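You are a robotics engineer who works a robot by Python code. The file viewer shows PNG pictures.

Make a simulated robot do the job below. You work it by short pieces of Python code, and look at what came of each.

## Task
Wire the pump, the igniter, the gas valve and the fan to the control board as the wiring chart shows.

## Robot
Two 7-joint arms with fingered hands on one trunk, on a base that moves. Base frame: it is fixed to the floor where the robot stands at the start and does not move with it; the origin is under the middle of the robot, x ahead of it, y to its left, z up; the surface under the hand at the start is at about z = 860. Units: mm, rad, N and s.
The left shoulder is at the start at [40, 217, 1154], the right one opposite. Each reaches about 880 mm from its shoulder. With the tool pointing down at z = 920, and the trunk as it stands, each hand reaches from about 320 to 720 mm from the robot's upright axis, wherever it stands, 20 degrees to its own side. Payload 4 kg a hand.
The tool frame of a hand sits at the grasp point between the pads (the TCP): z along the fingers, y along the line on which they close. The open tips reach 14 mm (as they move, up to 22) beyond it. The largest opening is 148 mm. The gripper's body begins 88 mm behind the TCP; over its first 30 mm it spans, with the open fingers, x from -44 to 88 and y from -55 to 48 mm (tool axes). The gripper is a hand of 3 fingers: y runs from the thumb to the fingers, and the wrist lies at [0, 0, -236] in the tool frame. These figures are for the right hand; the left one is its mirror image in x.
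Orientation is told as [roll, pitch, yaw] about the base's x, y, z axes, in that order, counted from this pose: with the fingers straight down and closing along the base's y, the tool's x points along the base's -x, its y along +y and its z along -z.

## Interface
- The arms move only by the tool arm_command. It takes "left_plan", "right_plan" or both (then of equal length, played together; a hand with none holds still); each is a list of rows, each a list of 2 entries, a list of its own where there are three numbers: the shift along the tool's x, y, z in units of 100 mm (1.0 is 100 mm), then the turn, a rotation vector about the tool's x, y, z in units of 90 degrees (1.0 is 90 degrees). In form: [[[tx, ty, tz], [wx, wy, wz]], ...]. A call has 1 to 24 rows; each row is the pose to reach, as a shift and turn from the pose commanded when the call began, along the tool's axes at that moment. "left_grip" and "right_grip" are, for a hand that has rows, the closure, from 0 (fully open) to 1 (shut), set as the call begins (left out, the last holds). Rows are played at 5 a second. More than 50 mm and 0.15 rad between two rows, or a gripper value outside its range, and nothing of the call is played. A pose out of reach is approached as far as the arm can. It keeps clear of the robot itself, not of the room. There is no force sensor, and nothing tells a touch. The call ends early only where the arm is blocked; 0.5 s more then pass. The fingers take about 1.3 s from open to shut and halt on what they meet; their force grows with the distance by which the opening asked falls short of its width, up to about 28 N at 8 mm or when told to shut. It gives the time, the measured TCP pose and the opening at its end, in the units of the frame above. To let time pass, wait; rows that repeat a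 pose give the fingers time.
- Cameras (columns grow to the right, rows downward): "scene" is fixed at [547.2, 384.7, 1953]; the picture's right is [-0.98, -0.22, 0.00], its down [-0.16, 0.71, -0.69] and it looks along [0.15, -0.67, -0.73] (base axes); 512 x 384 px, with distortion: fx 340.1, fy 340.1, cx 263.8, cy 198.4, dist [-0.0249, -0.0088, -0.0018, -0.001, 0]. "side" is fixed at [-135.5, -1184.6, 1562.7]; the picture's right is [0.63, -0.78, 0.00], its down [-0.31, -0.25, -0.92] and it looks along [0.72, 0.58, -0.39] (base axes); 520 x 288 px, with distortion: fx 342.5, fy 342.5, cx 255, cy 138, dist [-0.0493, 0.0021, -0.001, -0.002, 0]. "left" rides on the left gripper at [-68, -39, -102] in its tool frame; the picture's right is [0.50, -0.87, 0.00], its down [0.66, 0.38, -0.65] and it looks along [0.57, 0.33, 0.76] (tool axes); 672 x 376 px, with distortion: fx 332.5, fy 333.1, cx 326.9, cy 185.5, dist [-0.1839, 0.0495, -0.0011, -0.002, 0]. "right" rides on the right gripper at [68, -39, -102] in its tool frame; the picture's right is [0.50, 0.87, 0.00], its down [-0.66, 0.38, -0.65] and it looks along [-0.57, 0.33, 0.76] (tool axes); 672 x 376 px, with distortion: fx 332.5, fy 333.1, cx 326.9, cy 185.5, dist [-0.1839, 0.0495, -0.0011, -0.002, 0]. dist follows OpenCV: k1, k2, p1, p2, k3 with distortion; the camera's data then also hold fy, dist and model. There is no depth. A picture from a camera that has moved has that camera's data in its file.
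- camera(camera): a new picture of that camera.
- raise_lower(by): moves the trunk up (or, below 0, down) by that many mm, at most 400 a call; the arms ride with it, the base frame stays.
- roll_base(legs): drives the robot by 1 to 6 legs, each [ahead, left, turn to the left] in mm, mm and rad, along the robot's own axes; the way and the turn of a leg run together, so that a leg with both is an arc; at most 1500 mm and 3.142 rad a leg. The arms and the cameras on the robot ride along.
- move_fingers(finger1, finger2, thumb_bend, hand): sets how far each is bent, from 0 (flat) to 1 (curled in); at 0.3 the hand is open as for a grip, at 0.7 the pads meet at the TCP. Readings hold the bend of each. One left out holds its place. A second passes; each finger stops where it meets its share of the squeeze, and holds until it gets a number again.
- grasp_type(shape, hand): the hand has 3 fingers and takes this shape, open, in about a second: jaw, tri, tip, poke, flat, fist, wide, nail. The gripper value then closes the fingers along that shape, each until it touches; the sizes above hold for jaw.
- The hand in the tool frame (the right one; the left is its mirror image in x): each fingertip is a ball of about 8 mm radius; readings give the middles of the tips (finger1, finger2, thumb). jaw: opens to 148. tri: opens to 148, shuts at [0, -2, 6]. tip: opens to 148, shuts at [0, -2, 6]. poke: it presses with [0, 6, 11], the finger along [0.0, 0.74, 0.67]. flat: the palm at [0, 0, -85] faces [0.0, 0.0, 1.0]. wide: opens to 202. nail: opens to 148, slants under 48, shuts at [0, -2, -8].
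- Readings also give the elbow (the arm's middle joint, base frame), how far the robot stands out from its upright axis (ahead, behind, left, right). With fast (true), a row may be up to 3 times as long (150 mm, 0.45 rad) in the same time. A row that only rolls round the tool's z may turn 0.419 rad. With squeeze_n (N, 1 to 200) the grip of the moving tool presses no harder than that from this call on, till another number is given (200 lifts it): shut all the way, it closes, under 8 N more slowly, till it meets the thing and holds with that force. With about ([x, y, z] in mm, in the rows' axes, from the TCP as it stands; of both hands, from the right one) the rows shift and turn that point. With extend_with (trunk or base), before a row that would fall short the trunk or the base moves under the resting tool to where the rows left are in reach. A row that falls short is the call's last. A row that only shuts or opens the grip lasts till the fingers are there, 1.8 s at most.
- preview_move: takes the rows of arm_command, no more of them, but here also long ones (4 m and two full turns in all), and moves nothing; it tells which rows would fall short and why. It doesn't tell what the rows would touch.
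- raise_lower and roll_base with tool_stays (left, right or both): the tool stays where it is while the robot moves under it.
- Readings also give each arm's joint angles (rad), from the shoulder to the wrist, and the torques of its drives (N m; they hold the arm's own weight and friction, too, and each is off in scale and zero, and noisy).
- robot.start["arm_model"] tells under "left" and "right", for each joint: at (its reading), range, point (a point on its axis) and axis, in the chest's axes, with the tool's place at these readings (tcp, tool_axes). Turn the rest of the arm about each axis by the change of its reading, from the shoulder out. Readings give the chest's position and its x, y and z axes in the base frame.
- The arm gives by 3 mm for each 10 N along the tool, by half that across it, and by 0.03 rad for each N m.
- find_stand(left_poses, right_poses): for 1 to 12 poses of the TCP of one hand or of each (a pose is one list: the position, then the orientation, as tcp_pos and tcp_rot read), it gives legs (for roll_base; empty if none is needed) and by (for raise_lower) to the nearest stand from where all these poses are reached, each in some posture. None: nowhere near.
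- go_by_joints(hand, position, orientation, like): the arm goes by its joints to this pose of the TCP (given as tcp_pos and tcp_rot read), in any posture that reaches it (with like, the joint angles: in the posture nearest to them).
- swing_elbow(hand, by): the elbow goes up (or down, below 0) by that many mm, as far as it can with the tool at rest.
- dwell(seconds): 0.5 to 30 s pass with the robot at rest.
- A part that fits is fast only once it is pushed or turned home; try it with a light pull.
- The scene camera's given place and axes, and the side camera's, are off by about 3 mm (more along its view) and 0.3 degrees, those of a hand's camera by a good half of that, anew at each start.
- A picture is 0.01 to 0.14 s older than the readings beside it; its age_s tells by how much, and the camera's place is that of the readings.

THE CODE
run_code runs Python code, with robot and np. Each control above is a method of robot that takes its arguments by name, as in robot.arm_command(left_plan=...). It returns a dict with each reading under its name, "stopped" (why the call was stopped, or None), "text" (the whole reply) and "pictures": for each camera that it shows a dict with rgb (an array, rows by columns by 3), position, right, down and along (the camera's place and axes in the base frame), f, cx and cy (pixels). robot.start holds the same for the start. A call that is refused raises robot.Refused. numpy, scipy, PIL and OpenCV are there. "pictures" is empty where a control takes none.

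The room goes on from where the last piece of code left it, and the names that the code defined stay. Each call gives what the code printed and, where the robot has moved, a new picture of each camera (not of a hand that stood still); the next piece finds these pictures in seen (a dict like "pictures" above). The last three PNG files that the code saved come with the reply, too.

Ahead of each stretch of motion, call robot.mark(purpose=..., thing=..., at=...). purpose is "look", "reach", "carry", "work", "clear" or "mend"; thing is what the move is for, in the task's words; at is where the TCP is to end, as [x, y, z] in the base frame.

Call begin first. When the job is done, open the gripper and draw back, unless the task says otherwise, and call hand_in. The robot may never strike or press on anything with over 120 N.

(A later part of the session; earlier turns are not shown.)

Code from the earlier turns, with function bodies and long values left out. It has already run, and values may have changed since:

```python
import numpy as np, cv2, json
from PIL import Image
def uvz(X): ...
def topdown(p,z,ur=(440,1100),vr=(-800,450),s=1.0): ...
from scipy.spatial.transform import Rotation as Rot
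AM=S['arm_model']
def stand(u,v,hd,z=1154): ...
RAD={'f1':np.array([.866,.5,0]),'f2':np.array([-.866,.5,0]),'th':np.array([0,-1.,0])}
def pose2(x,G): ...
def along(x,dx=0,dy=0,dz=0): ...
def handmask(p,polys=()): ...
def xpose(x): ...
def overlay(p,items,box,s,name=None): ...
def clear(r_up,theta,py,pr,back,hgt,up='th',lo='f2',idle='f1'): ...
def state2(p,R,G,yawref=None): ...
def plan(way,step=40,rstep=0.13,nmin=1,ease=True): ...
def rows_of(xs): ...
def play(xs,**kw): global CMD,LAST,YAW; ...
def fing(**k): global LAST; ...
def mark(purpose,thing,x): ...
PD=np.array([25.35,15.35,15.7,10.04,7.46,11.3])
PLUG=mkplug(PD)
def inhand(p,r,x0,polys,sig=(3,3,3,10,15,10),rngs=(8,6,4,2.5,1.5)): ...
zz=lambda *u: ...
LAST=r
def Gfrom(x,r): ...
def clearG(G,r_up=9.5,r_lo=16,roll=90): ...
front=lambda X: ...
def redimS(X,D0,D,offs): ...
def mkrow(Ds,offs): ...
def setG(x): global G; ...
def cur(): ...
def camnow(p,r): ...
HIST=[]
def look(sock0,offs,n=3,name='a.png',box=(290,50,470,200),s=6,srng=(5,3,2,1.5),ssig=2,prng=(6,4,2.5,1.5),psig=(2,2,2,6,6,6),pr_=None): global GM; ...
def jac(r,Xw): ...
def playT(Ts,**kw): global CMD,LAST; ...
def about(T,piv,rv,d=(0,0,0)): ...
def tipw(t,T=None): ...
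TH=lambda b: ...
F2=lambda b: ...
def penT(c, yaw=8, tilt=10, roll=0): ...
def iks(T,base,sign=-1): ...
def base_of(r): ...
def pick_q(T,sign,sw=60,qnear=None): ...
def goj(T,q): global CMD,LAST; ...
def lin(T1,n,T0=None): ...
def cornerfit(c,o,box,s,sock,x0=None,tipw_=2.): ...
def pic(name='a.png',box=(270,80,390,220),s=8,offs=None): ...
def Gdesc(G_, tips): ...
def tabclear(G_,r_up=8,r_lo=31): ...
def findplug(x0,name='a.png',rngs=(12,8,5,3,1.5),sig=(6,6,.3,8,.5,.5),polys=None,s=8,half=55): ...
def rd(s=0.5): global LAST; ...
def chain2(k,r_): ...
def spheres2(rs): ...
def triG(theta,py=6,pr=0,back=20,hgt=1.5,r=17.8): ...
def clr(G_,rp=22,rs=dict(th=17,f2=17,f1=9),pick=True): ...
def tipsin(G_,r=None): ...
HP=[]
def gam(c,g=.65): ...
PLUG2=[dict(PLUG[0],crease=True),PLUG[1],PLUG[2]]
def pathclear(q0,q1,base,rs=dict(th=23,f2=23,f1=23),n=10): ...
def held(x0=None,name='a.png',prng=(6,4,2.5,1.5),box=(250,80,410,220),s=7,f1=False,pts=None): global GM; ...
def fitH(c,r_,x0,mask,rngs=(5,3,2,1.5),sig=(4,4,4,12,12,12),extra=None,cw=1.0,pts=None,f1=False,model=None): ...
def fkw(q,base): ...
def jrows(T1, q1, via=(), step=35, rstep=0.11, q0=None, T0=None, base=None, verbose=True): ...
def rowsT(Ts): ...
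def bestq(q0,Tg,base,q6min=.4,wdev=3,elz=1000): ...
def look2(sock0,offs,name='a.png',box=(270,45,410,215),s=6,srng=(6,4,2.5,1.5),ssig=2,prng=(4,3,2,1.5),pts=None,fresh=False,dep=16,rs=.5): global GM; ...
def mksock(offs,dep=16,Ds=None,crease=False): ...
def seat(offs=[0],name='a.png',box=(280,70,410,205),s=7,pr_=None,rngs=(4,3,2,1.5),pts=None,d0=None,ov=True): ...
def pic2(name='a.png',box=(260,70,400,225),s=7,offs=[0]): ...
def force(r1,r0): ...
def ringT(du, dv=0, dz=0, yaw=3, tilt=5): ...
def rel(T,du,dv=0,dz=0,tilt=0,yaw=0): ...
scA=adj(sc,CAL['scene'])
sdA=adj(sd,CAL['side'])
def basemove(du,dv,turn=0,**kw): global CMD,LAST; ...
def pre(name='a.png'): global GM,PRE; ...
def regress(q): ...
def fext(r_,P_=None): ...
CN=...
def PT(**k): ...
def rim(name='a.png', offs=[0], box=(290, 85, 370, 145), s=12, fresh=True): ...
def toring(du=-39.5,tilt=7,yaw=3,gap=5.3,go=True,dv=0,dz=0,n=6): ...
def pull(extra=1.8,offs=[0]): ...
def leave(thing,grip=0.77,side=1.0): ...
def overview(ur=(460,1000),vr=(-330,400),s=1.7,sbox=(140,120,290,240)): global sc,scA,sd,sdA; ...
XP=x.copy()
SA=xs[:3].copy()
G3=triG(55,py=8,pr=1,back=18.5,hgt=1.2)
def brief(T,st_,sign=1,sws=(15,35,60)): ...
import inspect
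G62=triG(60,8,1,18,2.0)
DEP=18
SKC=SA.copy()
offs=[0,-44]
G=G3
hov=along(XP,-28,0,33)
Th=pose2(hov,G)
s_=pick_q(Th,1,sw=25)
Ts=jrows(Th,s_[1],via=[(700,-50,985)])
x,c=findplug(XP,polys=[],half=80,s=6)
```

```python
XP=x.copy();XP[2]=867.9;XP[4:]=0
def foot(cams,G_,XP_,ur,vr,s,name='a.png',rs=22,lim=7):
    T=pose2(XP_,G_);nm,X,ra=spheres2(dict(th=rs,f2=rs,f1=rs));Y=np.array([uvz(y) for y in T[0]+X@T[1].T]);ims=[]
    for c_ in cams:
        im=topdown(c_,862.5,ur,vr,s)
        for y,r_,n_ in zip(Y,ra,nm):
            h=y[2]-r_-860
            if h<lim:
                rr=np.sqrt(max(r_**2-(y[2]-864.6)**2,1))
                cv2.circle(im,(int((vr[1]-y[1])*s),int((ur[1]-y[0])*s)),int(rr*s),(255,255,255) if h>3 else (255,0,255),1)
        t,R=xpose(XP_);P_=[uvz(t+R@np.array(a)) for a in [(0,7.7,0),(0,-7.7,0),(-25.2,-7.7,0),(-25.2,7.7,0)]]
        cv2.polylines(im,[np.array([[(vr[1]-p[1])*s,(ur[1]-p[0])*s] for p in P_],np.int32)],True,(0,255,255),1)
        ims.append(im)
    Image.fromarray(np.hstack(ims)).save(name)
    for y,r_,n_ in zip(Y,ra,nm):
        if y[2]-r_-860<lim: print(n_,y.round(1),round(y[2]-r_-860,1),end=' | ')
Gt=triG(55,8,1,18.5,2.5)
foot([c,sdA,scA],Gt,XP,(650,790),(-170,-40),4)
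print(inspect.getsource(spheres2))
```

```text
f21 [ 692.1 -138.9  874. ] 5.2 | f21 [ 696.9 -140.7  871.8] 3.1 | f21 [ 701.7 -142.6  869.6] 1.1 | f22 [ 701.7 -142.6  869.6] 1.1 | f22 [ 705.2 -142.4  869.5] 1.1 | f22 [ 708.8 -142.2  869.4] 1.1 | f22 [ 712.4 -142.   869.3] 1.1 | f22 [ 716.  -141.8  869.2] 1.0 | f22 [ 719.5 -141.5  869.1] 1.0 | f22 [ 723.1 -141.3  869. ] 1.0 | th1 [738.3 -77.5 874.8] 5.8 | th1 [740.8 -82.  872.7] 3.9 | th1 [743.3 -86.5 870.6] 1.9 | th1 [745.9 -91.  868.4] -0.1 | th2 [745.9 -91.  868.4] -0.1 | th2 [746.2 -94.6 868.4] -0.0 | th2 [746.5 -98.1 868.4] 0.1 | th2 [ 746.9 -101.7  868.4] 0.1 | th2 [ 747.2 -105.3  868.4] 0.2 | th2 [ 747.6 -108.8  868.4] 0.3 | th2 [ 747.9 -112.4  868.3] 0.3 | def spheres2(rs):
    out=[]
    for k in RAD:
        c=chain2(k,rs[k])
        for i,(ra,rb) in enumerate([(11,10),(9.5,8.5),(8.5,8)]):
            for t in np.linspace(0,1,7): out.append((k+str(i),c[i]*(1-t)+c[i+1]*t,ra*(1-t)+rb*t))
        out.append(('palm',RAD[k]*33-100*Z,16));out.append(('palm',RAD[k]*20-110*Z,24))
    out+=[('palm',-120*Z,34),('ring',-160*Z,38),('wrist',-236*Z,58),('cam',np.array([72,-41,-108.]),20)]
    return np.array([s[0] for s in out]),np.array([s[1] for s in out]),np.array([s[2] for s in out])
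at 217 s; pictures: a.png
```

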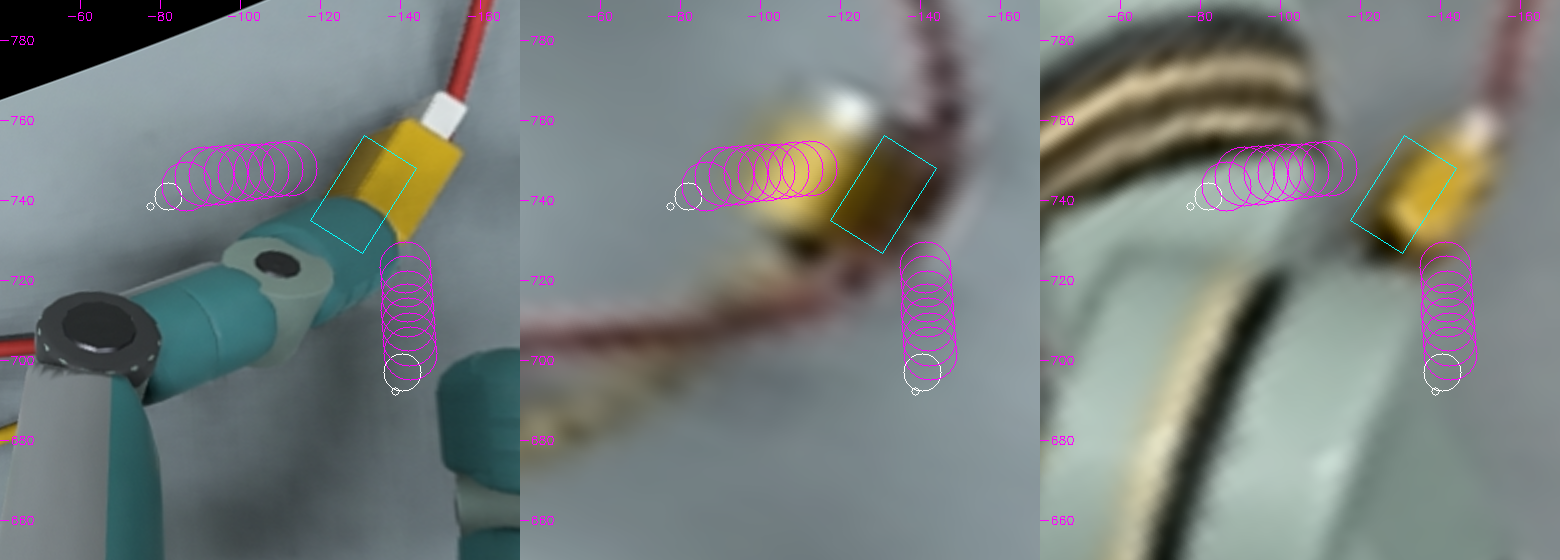

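```python
G=triG(55,8,1,18.0,2.6);YAW=XP[3]
mark('reach','free plug of the yellow lead',XP)
play(plan([along(XP,-6,-0.5,14),XP],step=14),right_grip=0.80)
pre()
```

```text
cmd [ 752.04 -137.61  867.9   -32.59    0.      0.  ] meas [ 752.58 -136.72  868.6   -32.58    0.21    0.11] 
  q [0.754, -0.18, -0.243, 0.998, 1.644, 1.868, -1.395] elbow [ 369. -173.  994.] tips [[19.9, 11.8, 4.9], [-19.1, 10.7, 6.4], [-0.4, -22.2, 6.1]] t 218.7
bend [0.62, 0.62, 0.62] tips [[19.9, 11.8, 4.9], [-19.1, 10.7, 6.4], [-0.4, -22.2, 6.1]] gap 37.8 t 219.2
plug [ 751.62 -139.52  868.17  -34.83   -0.24   -0.08] 129 0.4 hand [ 752.55 -136.84  868.63  -32.58    0.28    0.2 ]
tips [-1.5  0.2 29.9] [-21.6 -16.6   1. ] [-18.2  21.    0.7]
at 219 s; pictures: scene, right, side, a.png
```

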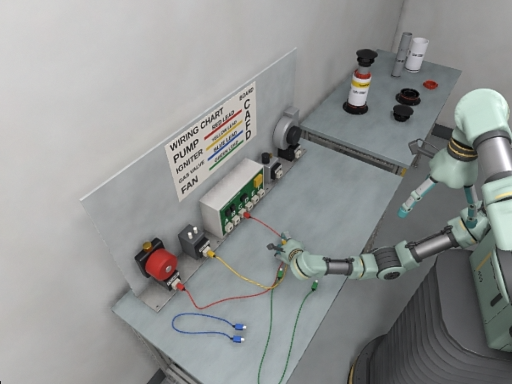

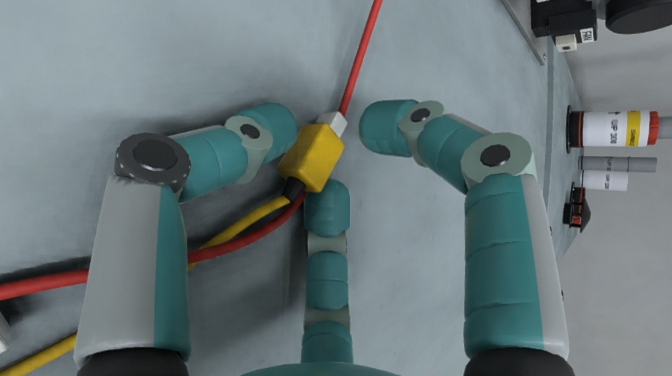

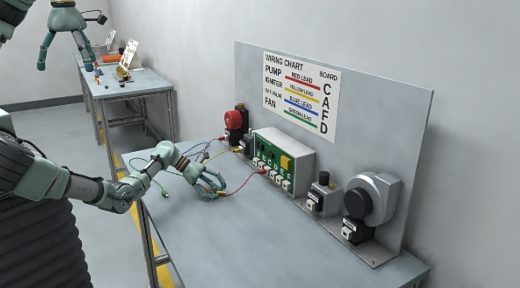

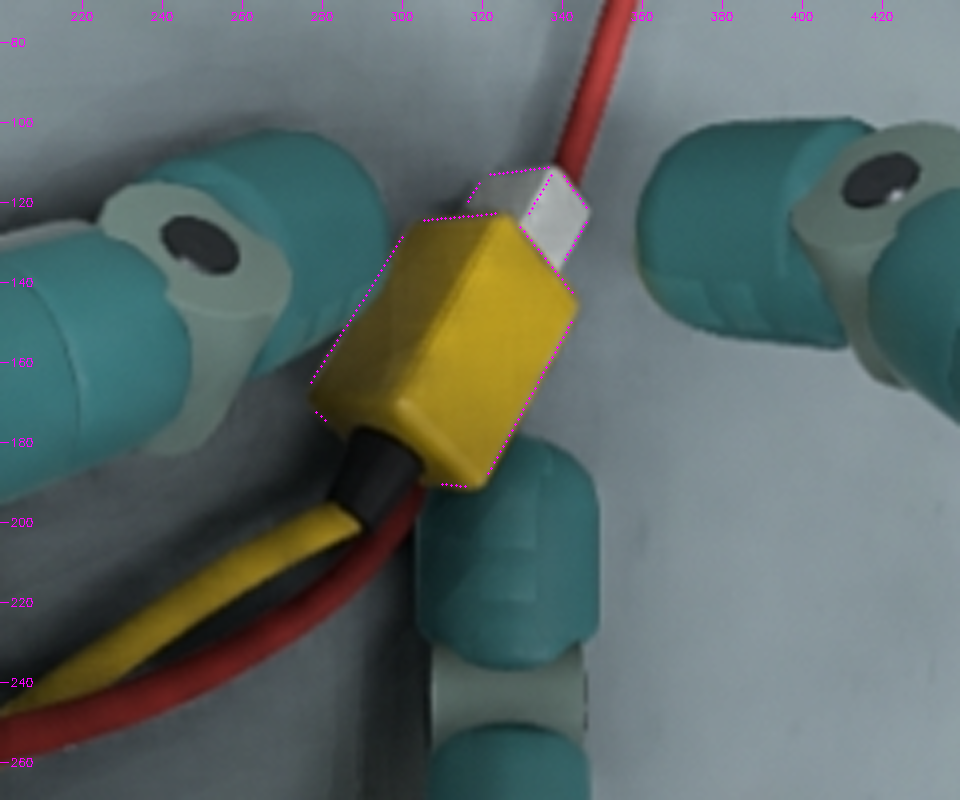

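```python
XP=np.array([751.6,-139.3,867.9,-34.3,0,0])
play([XP+[-.3,-.6,.3,0,0,0]],right_grip=0.80)
print(tipsin(Gfrom(XP,LAST)))
mark('reach','free plug of the yellow lead',XP)
play([cur()],right_grip=0.97,squeeze_n=14)
rd();GM=Gfrom(XP,LAST);x,c=held(XP)
```

```text
cmd [ 751.3 -139.9  868.2  -34.3    0.     0. ] meas [ 752.2  -138.25  869.07  -34.07    0.39    0.34] 
  q [0.764, -0.183, -0.241, 0.976, 1.628, 1.881, -1.372] elbow [ 371. -173. 1000.] tips [[19.9, 11.8, 4.9], [-19.1, 10.7, 6.4], [0.0, -23.1, 4.6]] t 220.0
[array([-0.9, -1.2, 30.6]), array([-21.6, -17.4,   1.7]), array([-18. ,  21.3,   2.1])]
cmd [ 751.3 -139.9  868.2  -34.3    0.    -0. ] meas [ 751.71 -139.62  867.33  -34.13    0.28    0.2 ] 
  q [0.766, -0.183, -0.239, 0.97, 1.63, 1.881, -1.372] elbow [ 373. -172.  998.] tips [[4.9, 3.1, 3.0], [-11.2, 10.0, 6.5], [0.6, -14.9, 5.5]] t 221.2
bend [0.71, 0.66, 0.67] tips [[4.9, 3.1, 3.0], [-11.2, 10.0, 6.5], [0.6, -14.9, 5.5]] gap 27.6 t 221.7
plug [ 753.37 -140.27  869.77  -29.55    5.58   -3.48] 69 0.43 [0.09 0.32 0.35 0.56 0.81 0.79] 
 handz [ 0.83 -0.24 -0.5 ] tips [-14.6   1.1  13.1] [-20.1 -13.    3.6] [-16.1  14.   -0.4]
at 222 s; pictures: scene, right, side, a.png
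```

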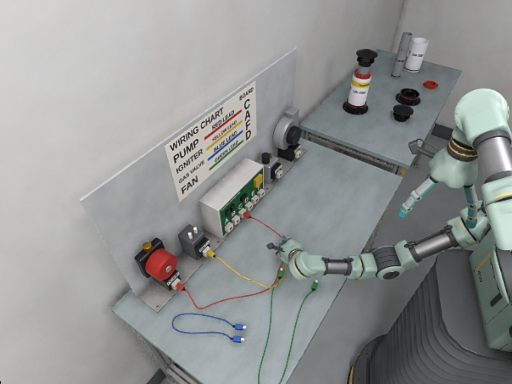

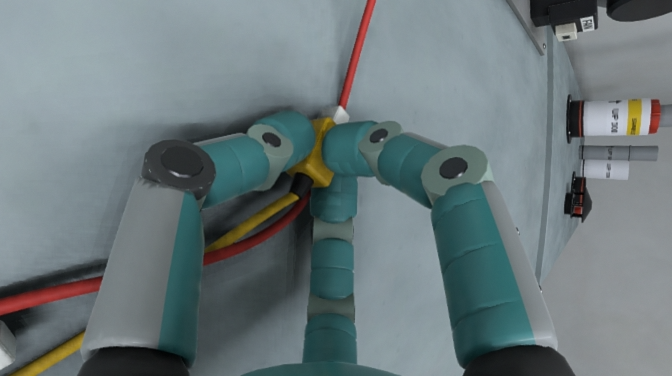

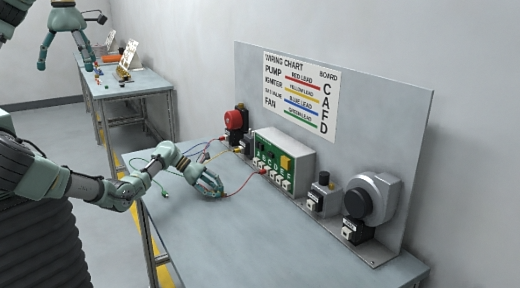

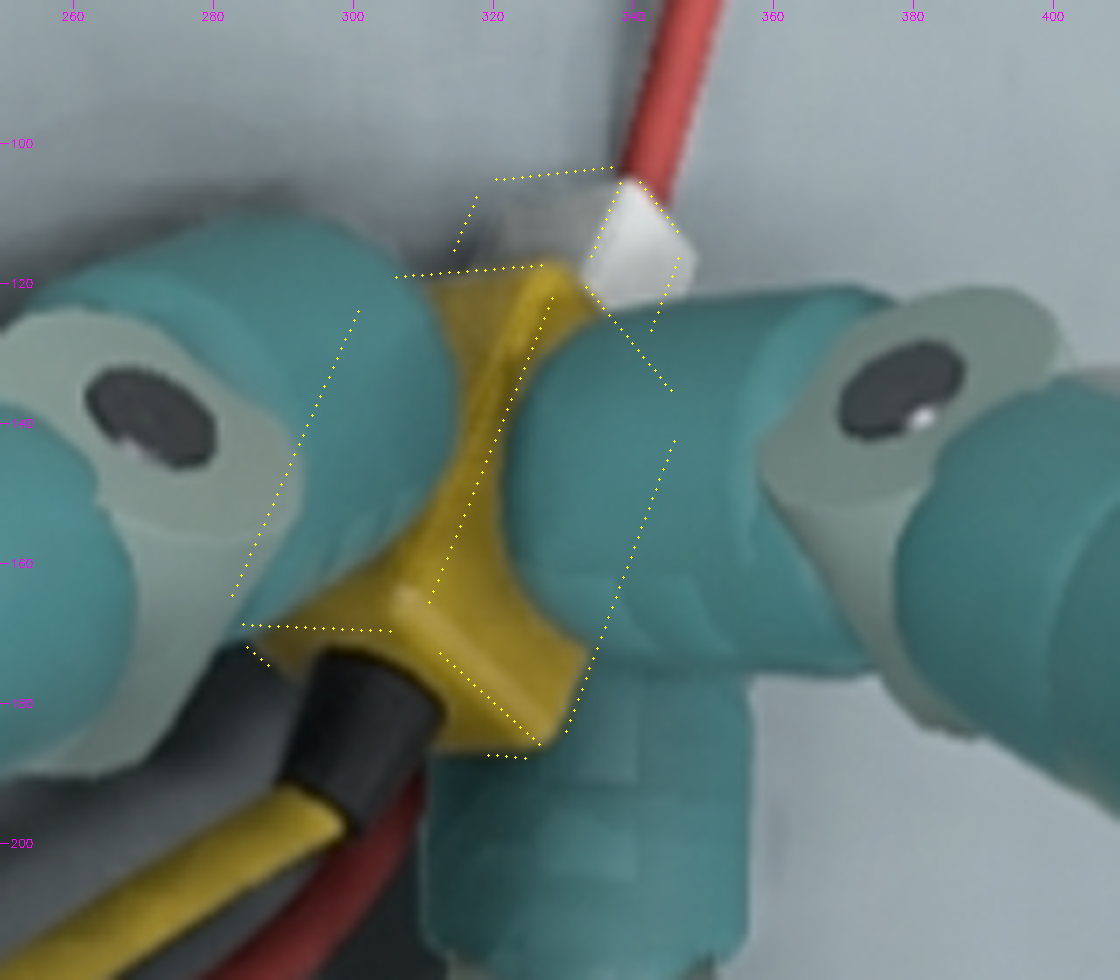

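```python
setG(XP);YAW=XP[3]
up=np.array([745,-110,1000,-25,15,0.])
mark('carry','free plug of the yellow lead',up)
fing(finger1=0.70)
play(plan([XP+[0,0,25,0,0,0],up],step=25))
rd();GM=G;x,c=held(f1=True)
overview(ur=(500,1000),vr=(-300,300),s=2)
overlay(gam(c,.8),[(PLUG2,xpose(x),(255,255,0))],(250,80,410,220),7,'c.png');
```

```text
bend [0.68, 0.66, 0.68] tips [[9.2, 6.1, 5.5], [-9.9, 12.9, 6.5], [0.0, -12.6, 6.7]] None
cmd [ 745. -110. 1000.  -25.   15.    0.] meas [ 745.07 -110.08  999.21  -25.16   14.87    0.18] 
  q [0.738, -0.218, -0.183, 1.531, 1.658, 2.007, -1.761] elbow [ 362. -162.  992.] tips [[9.2, 6.1, 5.5], [-9.9, 12.9, 6.5], [0.0, -12.6, 6.7]] t 225.2
bend [0.68, 0.66, 0.68] tips [[9.2, 6.1, 5.5], [-9.9, 12.9, 6.5], [0.0, -12.6, 6.7]] gap 27.4 t 225.7
plug [ 746.34 -114.58 1002.78  -20.11    6.28    0.21] 68 0.25 [0.22 0.31 0.47 0.42 0.68 1.27] 
 handz [ 0.81 -0.11 -0.58] tips [-10.4  -1.6  14.9] [-20.2 -13.5   1.7] [-16.3  13.6   1.8]
at 226 s; pictures: scene, right, side, a.png, b.png, c.png
```

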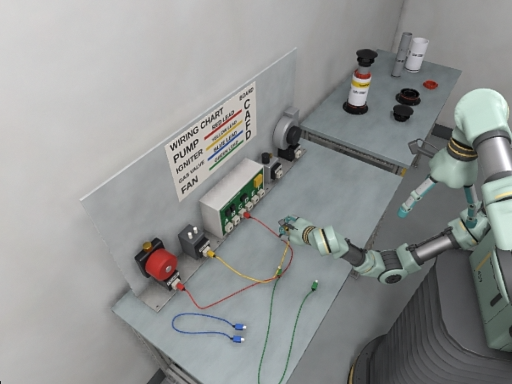

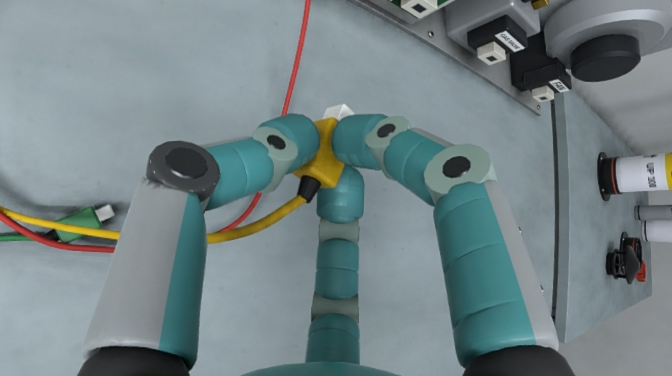

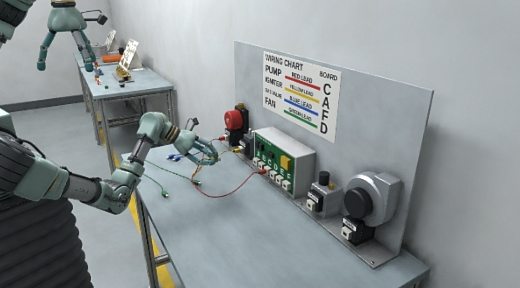

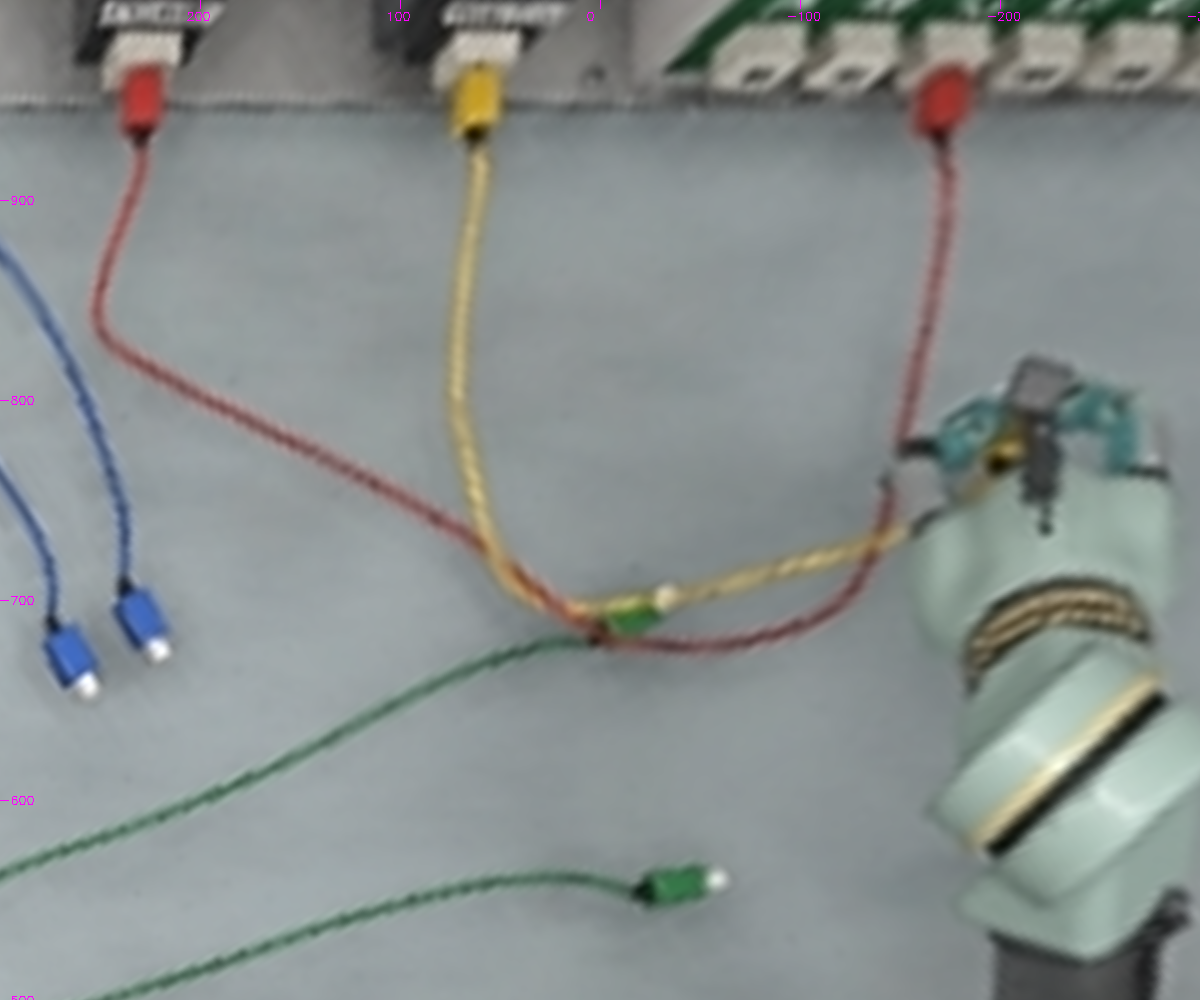

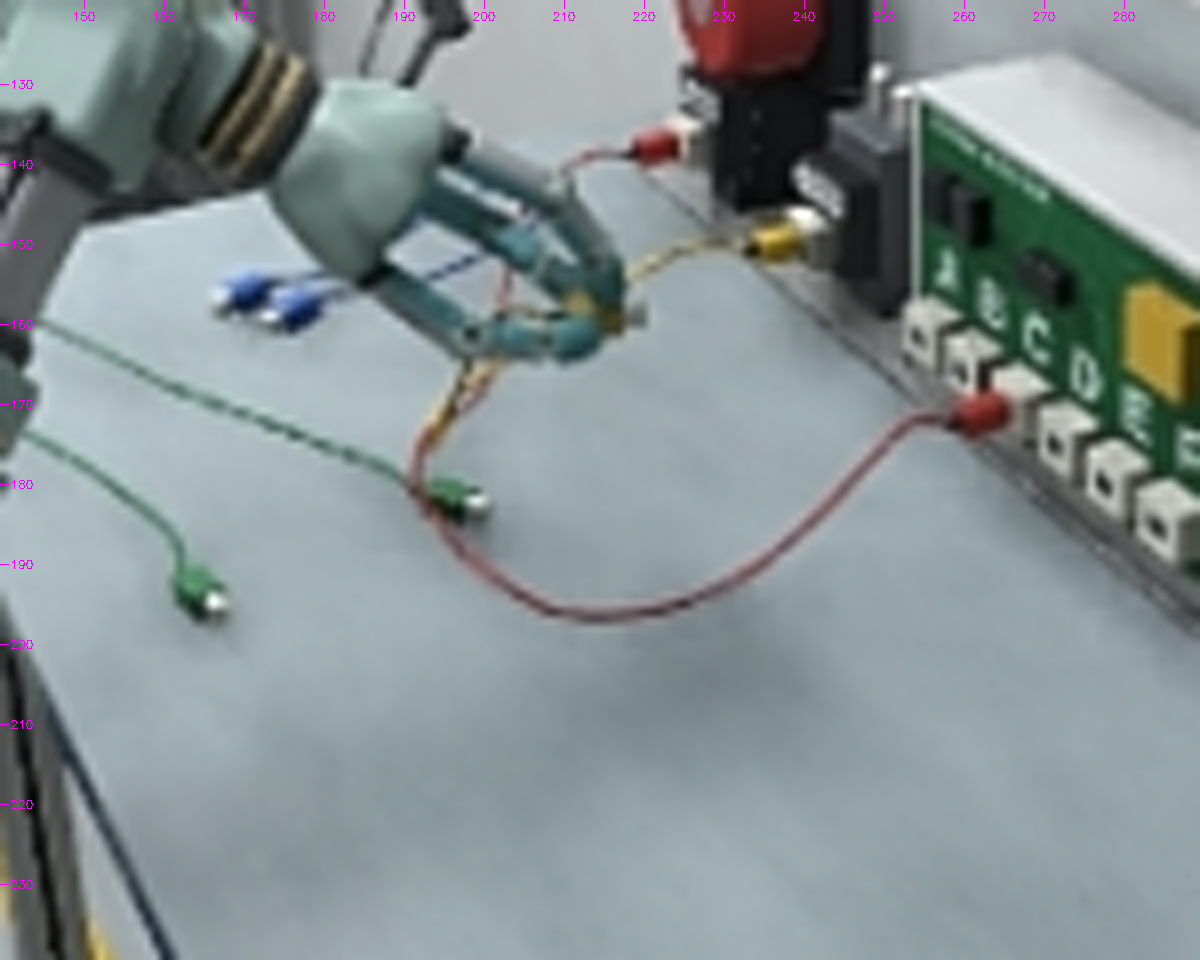

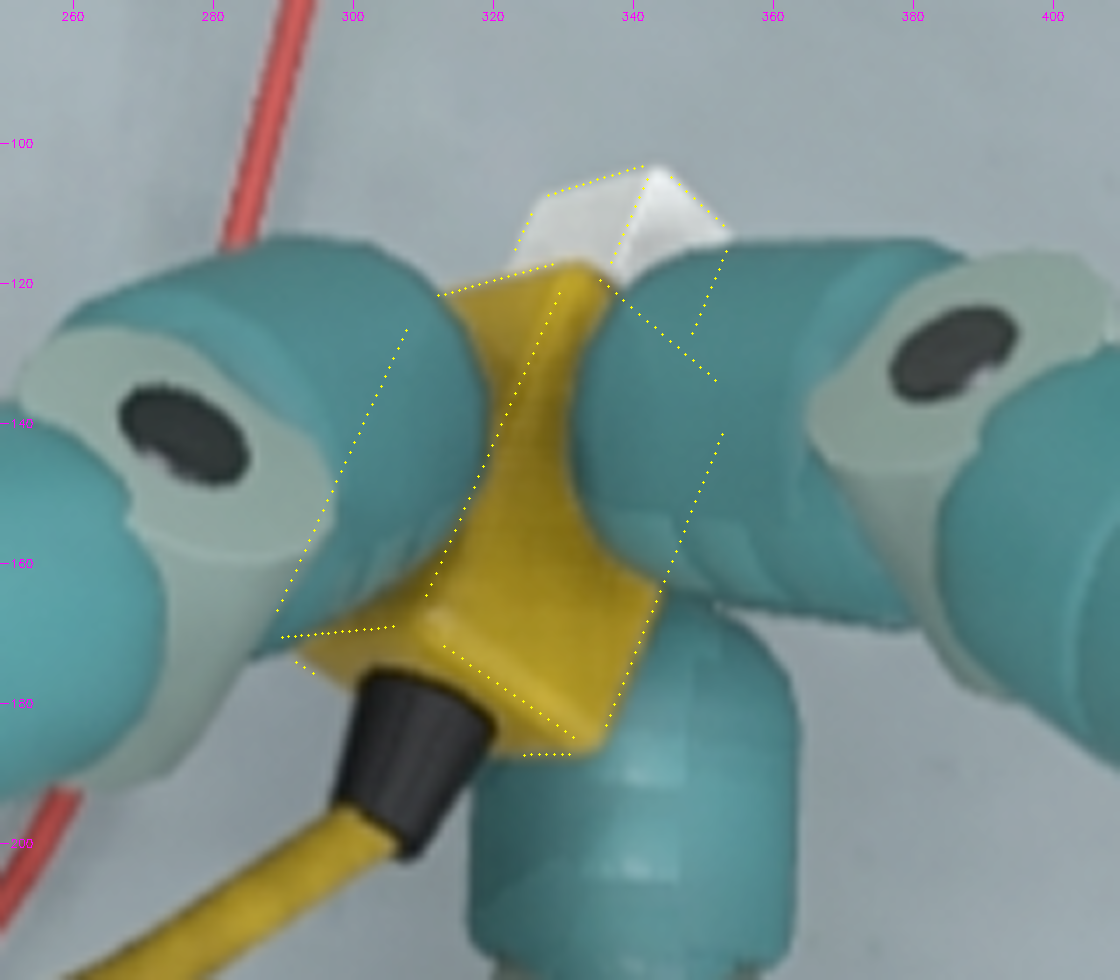

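```python
def clr2(G_,gap=4.5,nb=(-1,-2,-3),plugs=(-88,),r_=None,yaw=0,pitch=0,dep=18):
    F=np.array((LAST if r_ is None else r_)['right_fingertips']);rs=dict(f1=F[0]@RAD['f1'],f2=F[1]@RAD['f2'],th=F[2]@RAD['th'])
    nm,X,ra=spheres2(rs);T=pose2(np.r_[SKC+[-gap,0,0],yaw,90,pitch],G_);Y=np.array([uvz(y) for y in T[0]+X@T[1].T])-SKC
    bd=lambda c,h:np.linalg.norm(np.maximum(abs(Y-c)-h,0),axis=1)-ra
    mn=lambda d:'%.1f %s'%(d.min(),nm[d.argmin()])
    o=dict(table=mn(Y[:,2]+54.5-ra),own=mn(bd([dep/2,0,0],[dep/2,15,12.5])),board=mn(dep-Y[:,0]-ra))
    if nb: o['nb']=mn(np.min([bd([dep/2,44*i,0],[dep/2,15,12.5]) for i in nb],0))
    for p_ in plugs: o['plug%d'%p_]=mn(bd([-12.6,p_,0],[12.6,7.8,7.7]));o['boot%d'%p_]=mn(bd([-30,p_,0],[5,3.5,3.5]));o['cord%d'%p_]=mn(np.min([bd([-35-s,p_,-.0045*s*s],[1,1,1])-1.3 for s in range(0,100,4)],0))
    print(o)
clr2(GM);clr2(GM,yaw=-2);clr2(triG(60,7,1,18,3))
st_=stand(160,-195,21.4,1234)
print(brief(pose2(np.r_[SA+[-5,0,0],0,90,0],GM),st_,1))
print(brief(pose2(np.r_[SA+[-40,0,10],0,90,0],GM),st_,1))
print(LAST['right_joint angles'],base_of(LAST))
```

```text
{'table': '18.1 f20', 'own': '6.4 f12', 'board': '22.5 f11', 'nb': '4.5 f11', 'plug-88': '8.4 f10', 'boot-88': '7.2 f10', 'cord-88': '-5.7 f10'}
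{'table': '18.1 f20', 'own': '6.9 f12', 'board': '23.7 f11', 'nb': '5.7 f11', 'plug-88': '10.2 f10', 'boot-88': '9.3 f10', 'cord-88': '-3.8 f10'}
{'table': '11.1 f20', 'own': '5.6 f12', 'board': '22.0 f11', 'nb': '4.0 f11', 'plug-88': '5.5 f10', 'boot-88': '4.9 f10', 'cord-88': '-1.1 f10'}
15:-2.8,0.3,-0.6 z936 | 35:2.8,0.3,0.4 z955 | 60:2.3,0.4,1.3 z997 q4=1.2
35:2.8,0.4,0.4 z941 | 60:2.4,0.6,1.1 z989 q4=1.4
[0.738, -0.218, -0.183, 1.531, 1.658, 2.007, -1.761] (np.float64(-22.298199460324145), np.float64(-151.89820054032387), np.float64(-0.0005999999280000155), np.float64(1234.1))
at 226 s; pictures: none, as the robot has not moved
```

```python
G=GM;YAW=-20
for u_,v_,h_,z_ in [(160,-230,21.4,1234),(160,-270,21.4,1234),(160,-310,21.4,1234),(160,-270,21.4,1200),(160,-310,21.4,1200),(160,-330,35,1234),(160,-380,35,1234)]:
    st_=stand(u_,v_,h_,z_);print(u_,v_,h_,z_,'ins',brief(pose2(np.r_[SA+[-5,0,0],0,90,0],GM),st_,1),'\n     ring',brief(ringT(-30,tilt=9),st_,1))
print(cur(),LAST['stands out'] if 'stands out' in LAST else [k for k in LAST.keys()])
```

```text
160 -230 21.4 1234 ins 35:2.6,0.3,0.7 z963 | 60:2.2,0.5,1.3 z1003 q4=1.1 
     ring 15:1.8,1.0,0.6 z973 | 35:2.0,1.2,0.7 z988 | 60:2.2,1.3,0.8 z1021 q4=0.9
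160 -270 21.4 1234 ins 35:2.3,0.3,0.9 z977 | 60:2.2,0.5,1.4 z1011 q4=1.0 
     ring 15:1.7,1.0,0.8 z1006 | 35:1.9,1.1,0.8 z1016 | 60:2.2,1.3,0.9 z1038 q4=0.7
160 -310 21.4 1234 ins 15:2.4,0.1,0.7 z982 | 35:2.1,0.3,1.2 z995 | 60:2.1,0.5,1.5 z1023 q4=0.8 
     ring 
160 -270 21.4 1200 ins 35:2.6,0.4,0.6 z946 | 60:2.4,0.5,1.1 z987 q4=1.1 
     ring 15:1.8,1.0,0.6 z967 | 35:2.0,1.2,0.6 z981 | 60:2.2,1.3,0.8 z1011 q4=0.9
160 -310 21.4 1200 ins 15:2.8,0.3,0.2 z946 | 35:2.4,0.4,0.8 z962 | 60:2.3,0.5,1.2 z997 q4=1.0 
     ring 15:1.7,1.0,0.8 z1016 | 35:1.9,1.1,0.8 z1022 | 60:2.2,1.2,0.9 z1037 q4=0.5
160 -330 35 1234 ins 15:2.6,0.3,0.3 z945 | 35:2.3,0.4,0.9 z963 | 60:2.2,0.6,1.2 z1003 q4=1.1 
     ring 15:1.7,1.1,0.7 z995 | 35:1.9,1.2,0.7 z1007 | 60:2.2,1.4,0.8 z1033 q4=0.8
160 -380 35 1234 ins 15:2.2,0.3,0.8 z971 | 35:2.1,0.4,1.1 z986 | 60:2.2,0.6,1.3 z1017 q4=0.9 
     ring 
[ 746.3  -114.41 1003.49  -20.08    6.4    -0.13] [686.0, 276.0, 281.0, 282.0]
at 226 s; pictures: none, as the robot has not moved
```

```python
mid=np.array([735,10,995,0,90,0.]);T1=pose2(mid,G)
print(brief(T1,base_of(LAST),1))
s_=pick_q(T1,1,sw=35);print(s_)
Ts=jrows(T1,s_[1])
```

```text
35:2.8,0.7,0.2 z944 | 60:2.5,0.9,0.8 z1006 q4=1.7
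(np.float64(40.0), array([ 0.57,  0.36, -0.68,  1.7 ,  2.72,  0.75,  0.34]), np.float64(0.13942254083595929), array([ 224.18, -482.73,  954.97]))
  plug [ 746. -115. 1003.  -20.    5.   -1.] q [ 0.74 -0.21 -0.18  1.5   1.66  2.01 -1.76] elbow z 994 low 128 f21 umax 745
  plug [ 746. -100. 1003.  -20.   17.    5.] q [ 0.66 -0.18 -0.24  1.6   1.79  1.85 -1.5 ] elbow z 972 low 120 f21 umax 743
  plug [ 745.  -84. 1003.  -19.   28.    9.] q [ 0.59 -0.12 -0.31  1.67  1.92  1.69 -1.24] elbow z 952 low 114 f21 umax 741
  plug [ 745.  -69. 1003.  -18.   38.   12.] q [ 0.54 -0.04 -0.38  1.72  2.06  1.54 -0.97] elbow z 938 low 107 f20 umax 738
  plug [ 743.  -53. 1002.  -15.   48.   14.] q [ 0.51  0.06 -0.46  1.75  2.19  1.38 -0.71] elbow z 931 low 100 f20 umax 737
  plug [ 742.  -37. 1001.  -12.   58.   13.] q [ 0.51  0.16 -0.53  1.76  2.32  1.22 -0.45] elbow z 931 low 96 f20 umax 736
  plug [ 740.  -21. 1000.   -8.   68.   11.] q [ 0.52  0.25 -0.59  1.76  2.46  1.06 -0.18] elbow z 937 low 94 f20 umax 736
  plug [738.  -6. 998.  -4.  79.   6.] q [ 0.54  0.32 -0.64  1.73  2.59  0.91  0.08] elbow z 946 low 94 f20 umax 735
  plug [735.  10. 995.   0.  90.   0.] q [ 0.57  0.37 -0.68  1.7   2.72  0.75  0.34] elbow z 955 low 98 f20 umax 735
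18 rows
at 226 s; pictures: none, as the robot has not moved
```

```python
mid=np.array([735,10,995,-14,80,5.]);T1=pose2(mid,G)
s_=pick_q(T1,1,sw=35);print(s_)
Ts=jrows(T1,s_[1],verbose=False);print(len(Ts))
pre_=np.r_[SKC+[-38,0,6],0,90,0]
mark('carry','free plug of the yellow lead to socket A',pre_)
playT(Ts);print(LAST['right_joint angles'])
b=uvz(np.r_[base_of(LAST)[:2],0]);basemove(160-b[0],-245-b[1])
print(cur(),LAST['right_joint angles'])
rd();x,c=held(f1=True)
T1=pose2(pre_,GM);print(brief(T1,base_of(LAST),1))
```

```text
(np.float64(32.5), array([ 0.58,  0.2 , -0.71,  1.67,  2.3 ,  1.13,  0.18]), np.float64(0.5584818326197953), array([ 233.96, -424.22,  945.04]))
15
cmd-meas [0.73 0.69 0.62] tips [[9.2, 6.1, 5.5], [-9.9, 12.9, 6.5], [0.0, -12.6, 6.7]] tau [15.32, -3.58, 1.17, 8.02, -0.36, -0.67, 0.06] t 229.3
[0.428, -0.051, -0.349, 1.682, 2.395, 0.901, -0.182]
base None [ 154.39 -247.8     0.  ] 21.57387340457456 cmd-meas [-2.42 -1.97  1.42] t 231.6
[855.   -85.22 995.   -13.83  80.     5.  ] [0.426, -0.051, -0.349, 1.682, 2.395, 0.899, -0.182]
bend [0.69, 0.66, 0.68] tips [[9.2, 6.1, 5.5], [-9.9, 12.9, 6.5], [0.0, -12.6, 6.7]] gap 27.4 t 232.1
plug [857.27 -85.24 994.86 -10.88  84.73   4.11] 71 0.21 [0.34 0.28 0.25 1.02 0.65 0.42] 
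 handz [ 0.84 -0.14 -0.52] tips [-11.2  -0.4  14.2] [-20.1 -13.6   1.5] [-16.5  13.5  -0.5]
15:2.8,0.4,0.0 z934 | 35:2.5,0.5,0.5 z955 | 60:2.4,0.7,1.0 z1000 q4=1.3
at 232 s; pictures: scene, right, left, side, a.png
```

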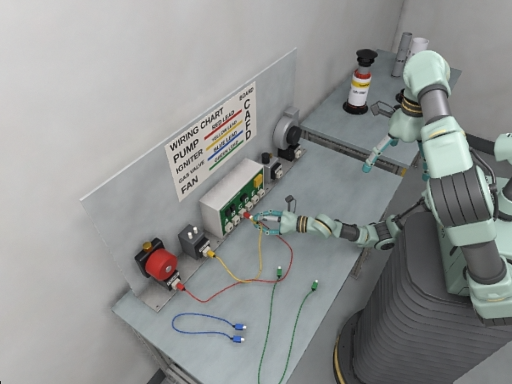

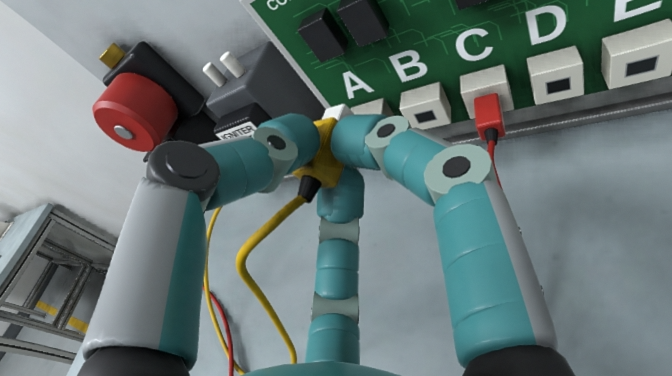

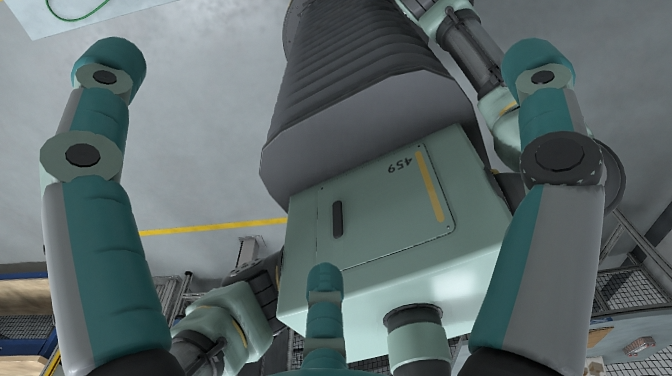

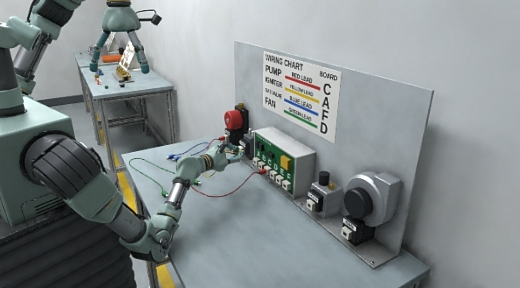

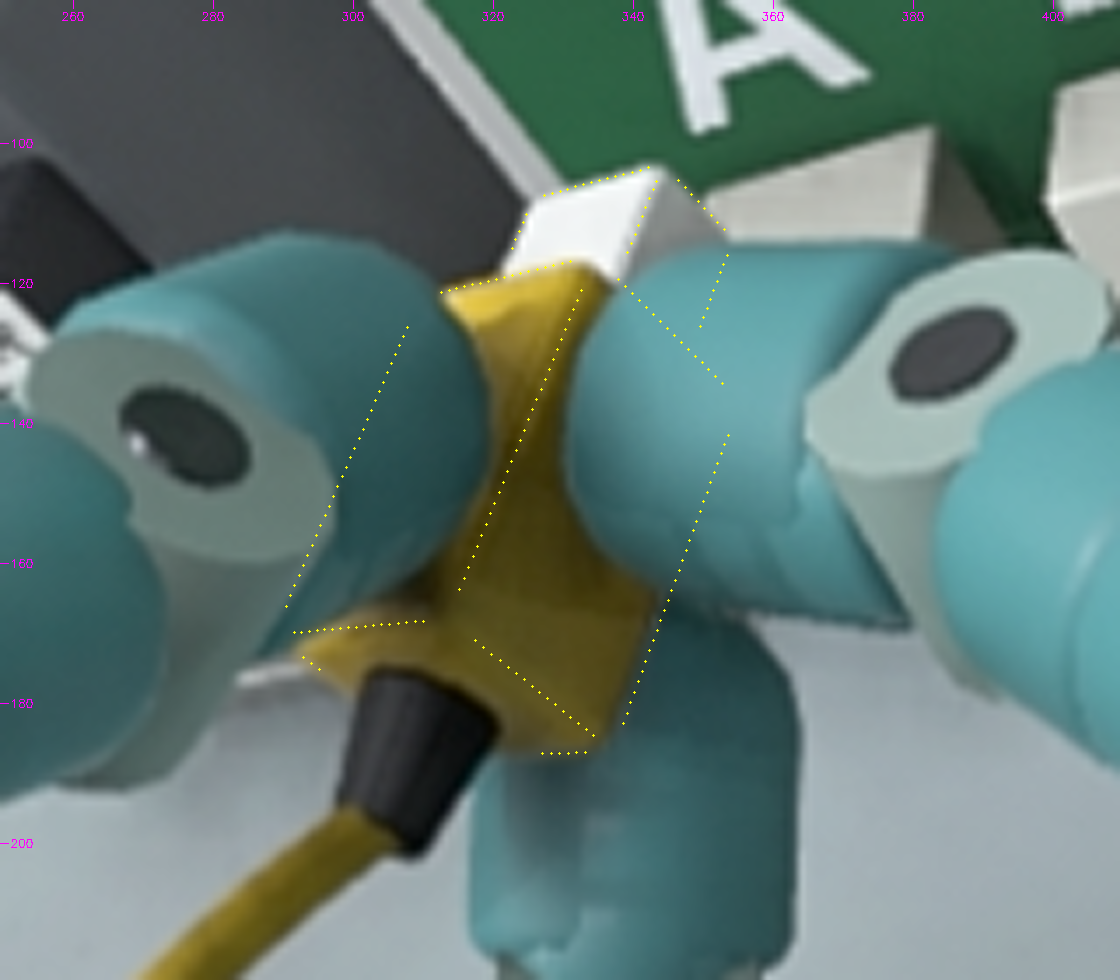

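```python
print(CN);print(PD,PLUG)
pts=PT(ttl=(343.3,103.2),tbl=(326.3,107.8),rtl=(310.2,168.1),rbl=(290.5,171.8),rtr=(334.9,187.2),se=(303.5,198.8))
ims=[];res=[]
for p,r_,x0,_ in HIST[-2:]:
    c=camnow(p,r_)
    x,i=fitH(c,r_,x0,handmask(p,HP),(2,1.5,1.2),sig=(3,3,3,8,8,8),f1=False,pts=pts);G_=Gfrom(x,r_);res.append(G_)
    print(x,i['n'],i['rms'],G_[1][:,2],G_[0],*tipsin(G_,r_))
    ims.append(overlay(gam(c,.8),[(PLUG2,xpose(x),(255,255,0))],(280,95,370,210),8))
Image.fromarray(np.hstack(ims)).save('a.png')
```

```text
{'ttl': [10.04, 3.73, 5.65], 'tbl': [10.04, 3.73, -5.65], 'ttr': [10.04, -3.73, 5.65], 'ftl': [-0.35, 7.3, 7.5], 'fbl': [-0.35, 7.3, -7.5], 'ftr': [-0.35, -7.3, 7.5], 'rtl': [-25, 7.3, 7.5], 'rbl': [-25, 7.3, -7.5], 'rtr': [-25, -7.3, 7.5], 'se': [np.float64(-33.69999999999991), 0, 0]}
[25.35 15.35 15.7  10.04  7.46 11.3 ] [{'c': array([-12.68,   0.  ,   0.  ]), 'h': array([12.68,  7.67,  7.85]), 'rho': 1.2, 'crease': False}, {'c': array([5.02, 0.  , 0.  ]), 'h': array([5.02, 3.73, 5.65]), 'rho': 0.0, 'crease': True}, {'c': array([-30.35,   0.  ,   0.  ]), 'h': array([5. , 4.2, 4.2]), 'rho': None}]
[ 746.44 -114.76 1002.67  -19.65    6.15   -0.6 ] 70 0.21 [ 0.82 -0.11 -0.56] [-21.     2.52   9.1 ] [-10.8  -1.4  14.9] [-20.4 -13.2   1.5] [-16.4  13.8   1.7]
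[857.05 -85.33 995.02 -12.47  83.49   4.6 ] 70 0.24 [ 0.83 -0.14 -0.55] [-20.76   2.54   8.22] [-10.6  -0.9  14.3] [-19.9 -13.7   1.6] [-16.2  13.4   0.2]
at 232 s; pictures: a.png
```

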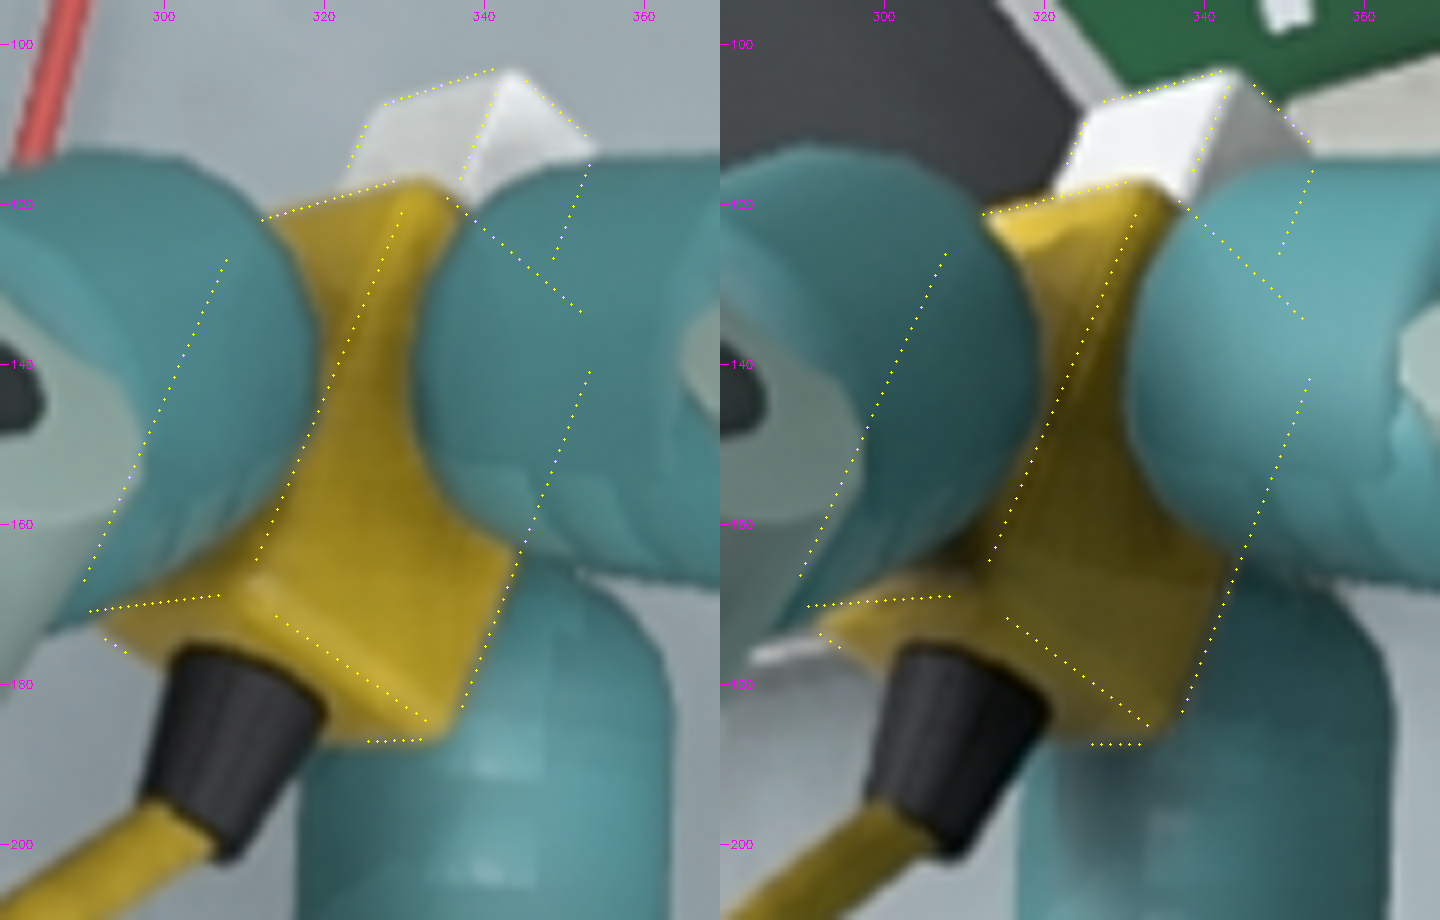

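```python
def gmean(Gs): return (np.mean([g[0] for g in Gs],0),Rot.from_matrix([g[1] for g in Gs]).mean().as_matrix())
GM=gmean(res);G=GM;YAW=-12;GY1=GM
pre_=np.r_[SKC+[-30,0,3],-1,90,0]
mark('carry','free plug of the yellow lead to socket A',pre_)
play(plan([np.r_[SKC+[-50,-8,35],-4,88,1],pre_],step=22))
x,xs,c=look2(SKC,offs,fresh=True,ssig=1,rs=.25,dep=DEP,pts=pts,box=(270,45,440,215),prng=(2,1.5))
```

```text
cmd [909.01 -49.79 918.59  -1.    90.    -0.  ] meas [912.97 -50.09 917.33  -0.83  90.2    0.08] 
  q [0.571, 0.093, -0.457, 1.22, 2.716, 0.365, 0.25] elbow [ 485. -373.  942.] tips [[9.2, 6.1, 5.5], [-9.9, 12.9, 6.5], [0.0, -12.6, 6.7]] t 233.9
bend [0.69, 0.66, 0.68] tips [[9.2, 6.1, 5.5], [-9.9, 12.9, 6.5], [0.0, -12.6, 6.7]] gap 27.4 t 234.4
plug [913.08 -49.54 916.9    0.04  90.76  -0.71] 71 0.19 [0.23 0.33 0.21 0.5  0.59 0.31] 
 handz [ 0.83 -0.12 -0.54] tips [-11.   -0.8  14.9] [-20.1 -13.4   1.8] [-16.5  13.7   1. ] 
sock [938.35 -50.42 914.48   0.     0.06   0.78] 303 0.35 [0.08 0.06 0.07 0.09 0.08 0.18] 
 tip-sock [-15.24   0.89   2.29] face-sock [-25.27   0.88   2.42]
at 234 s; pictures: scene, right, side, a.png
```

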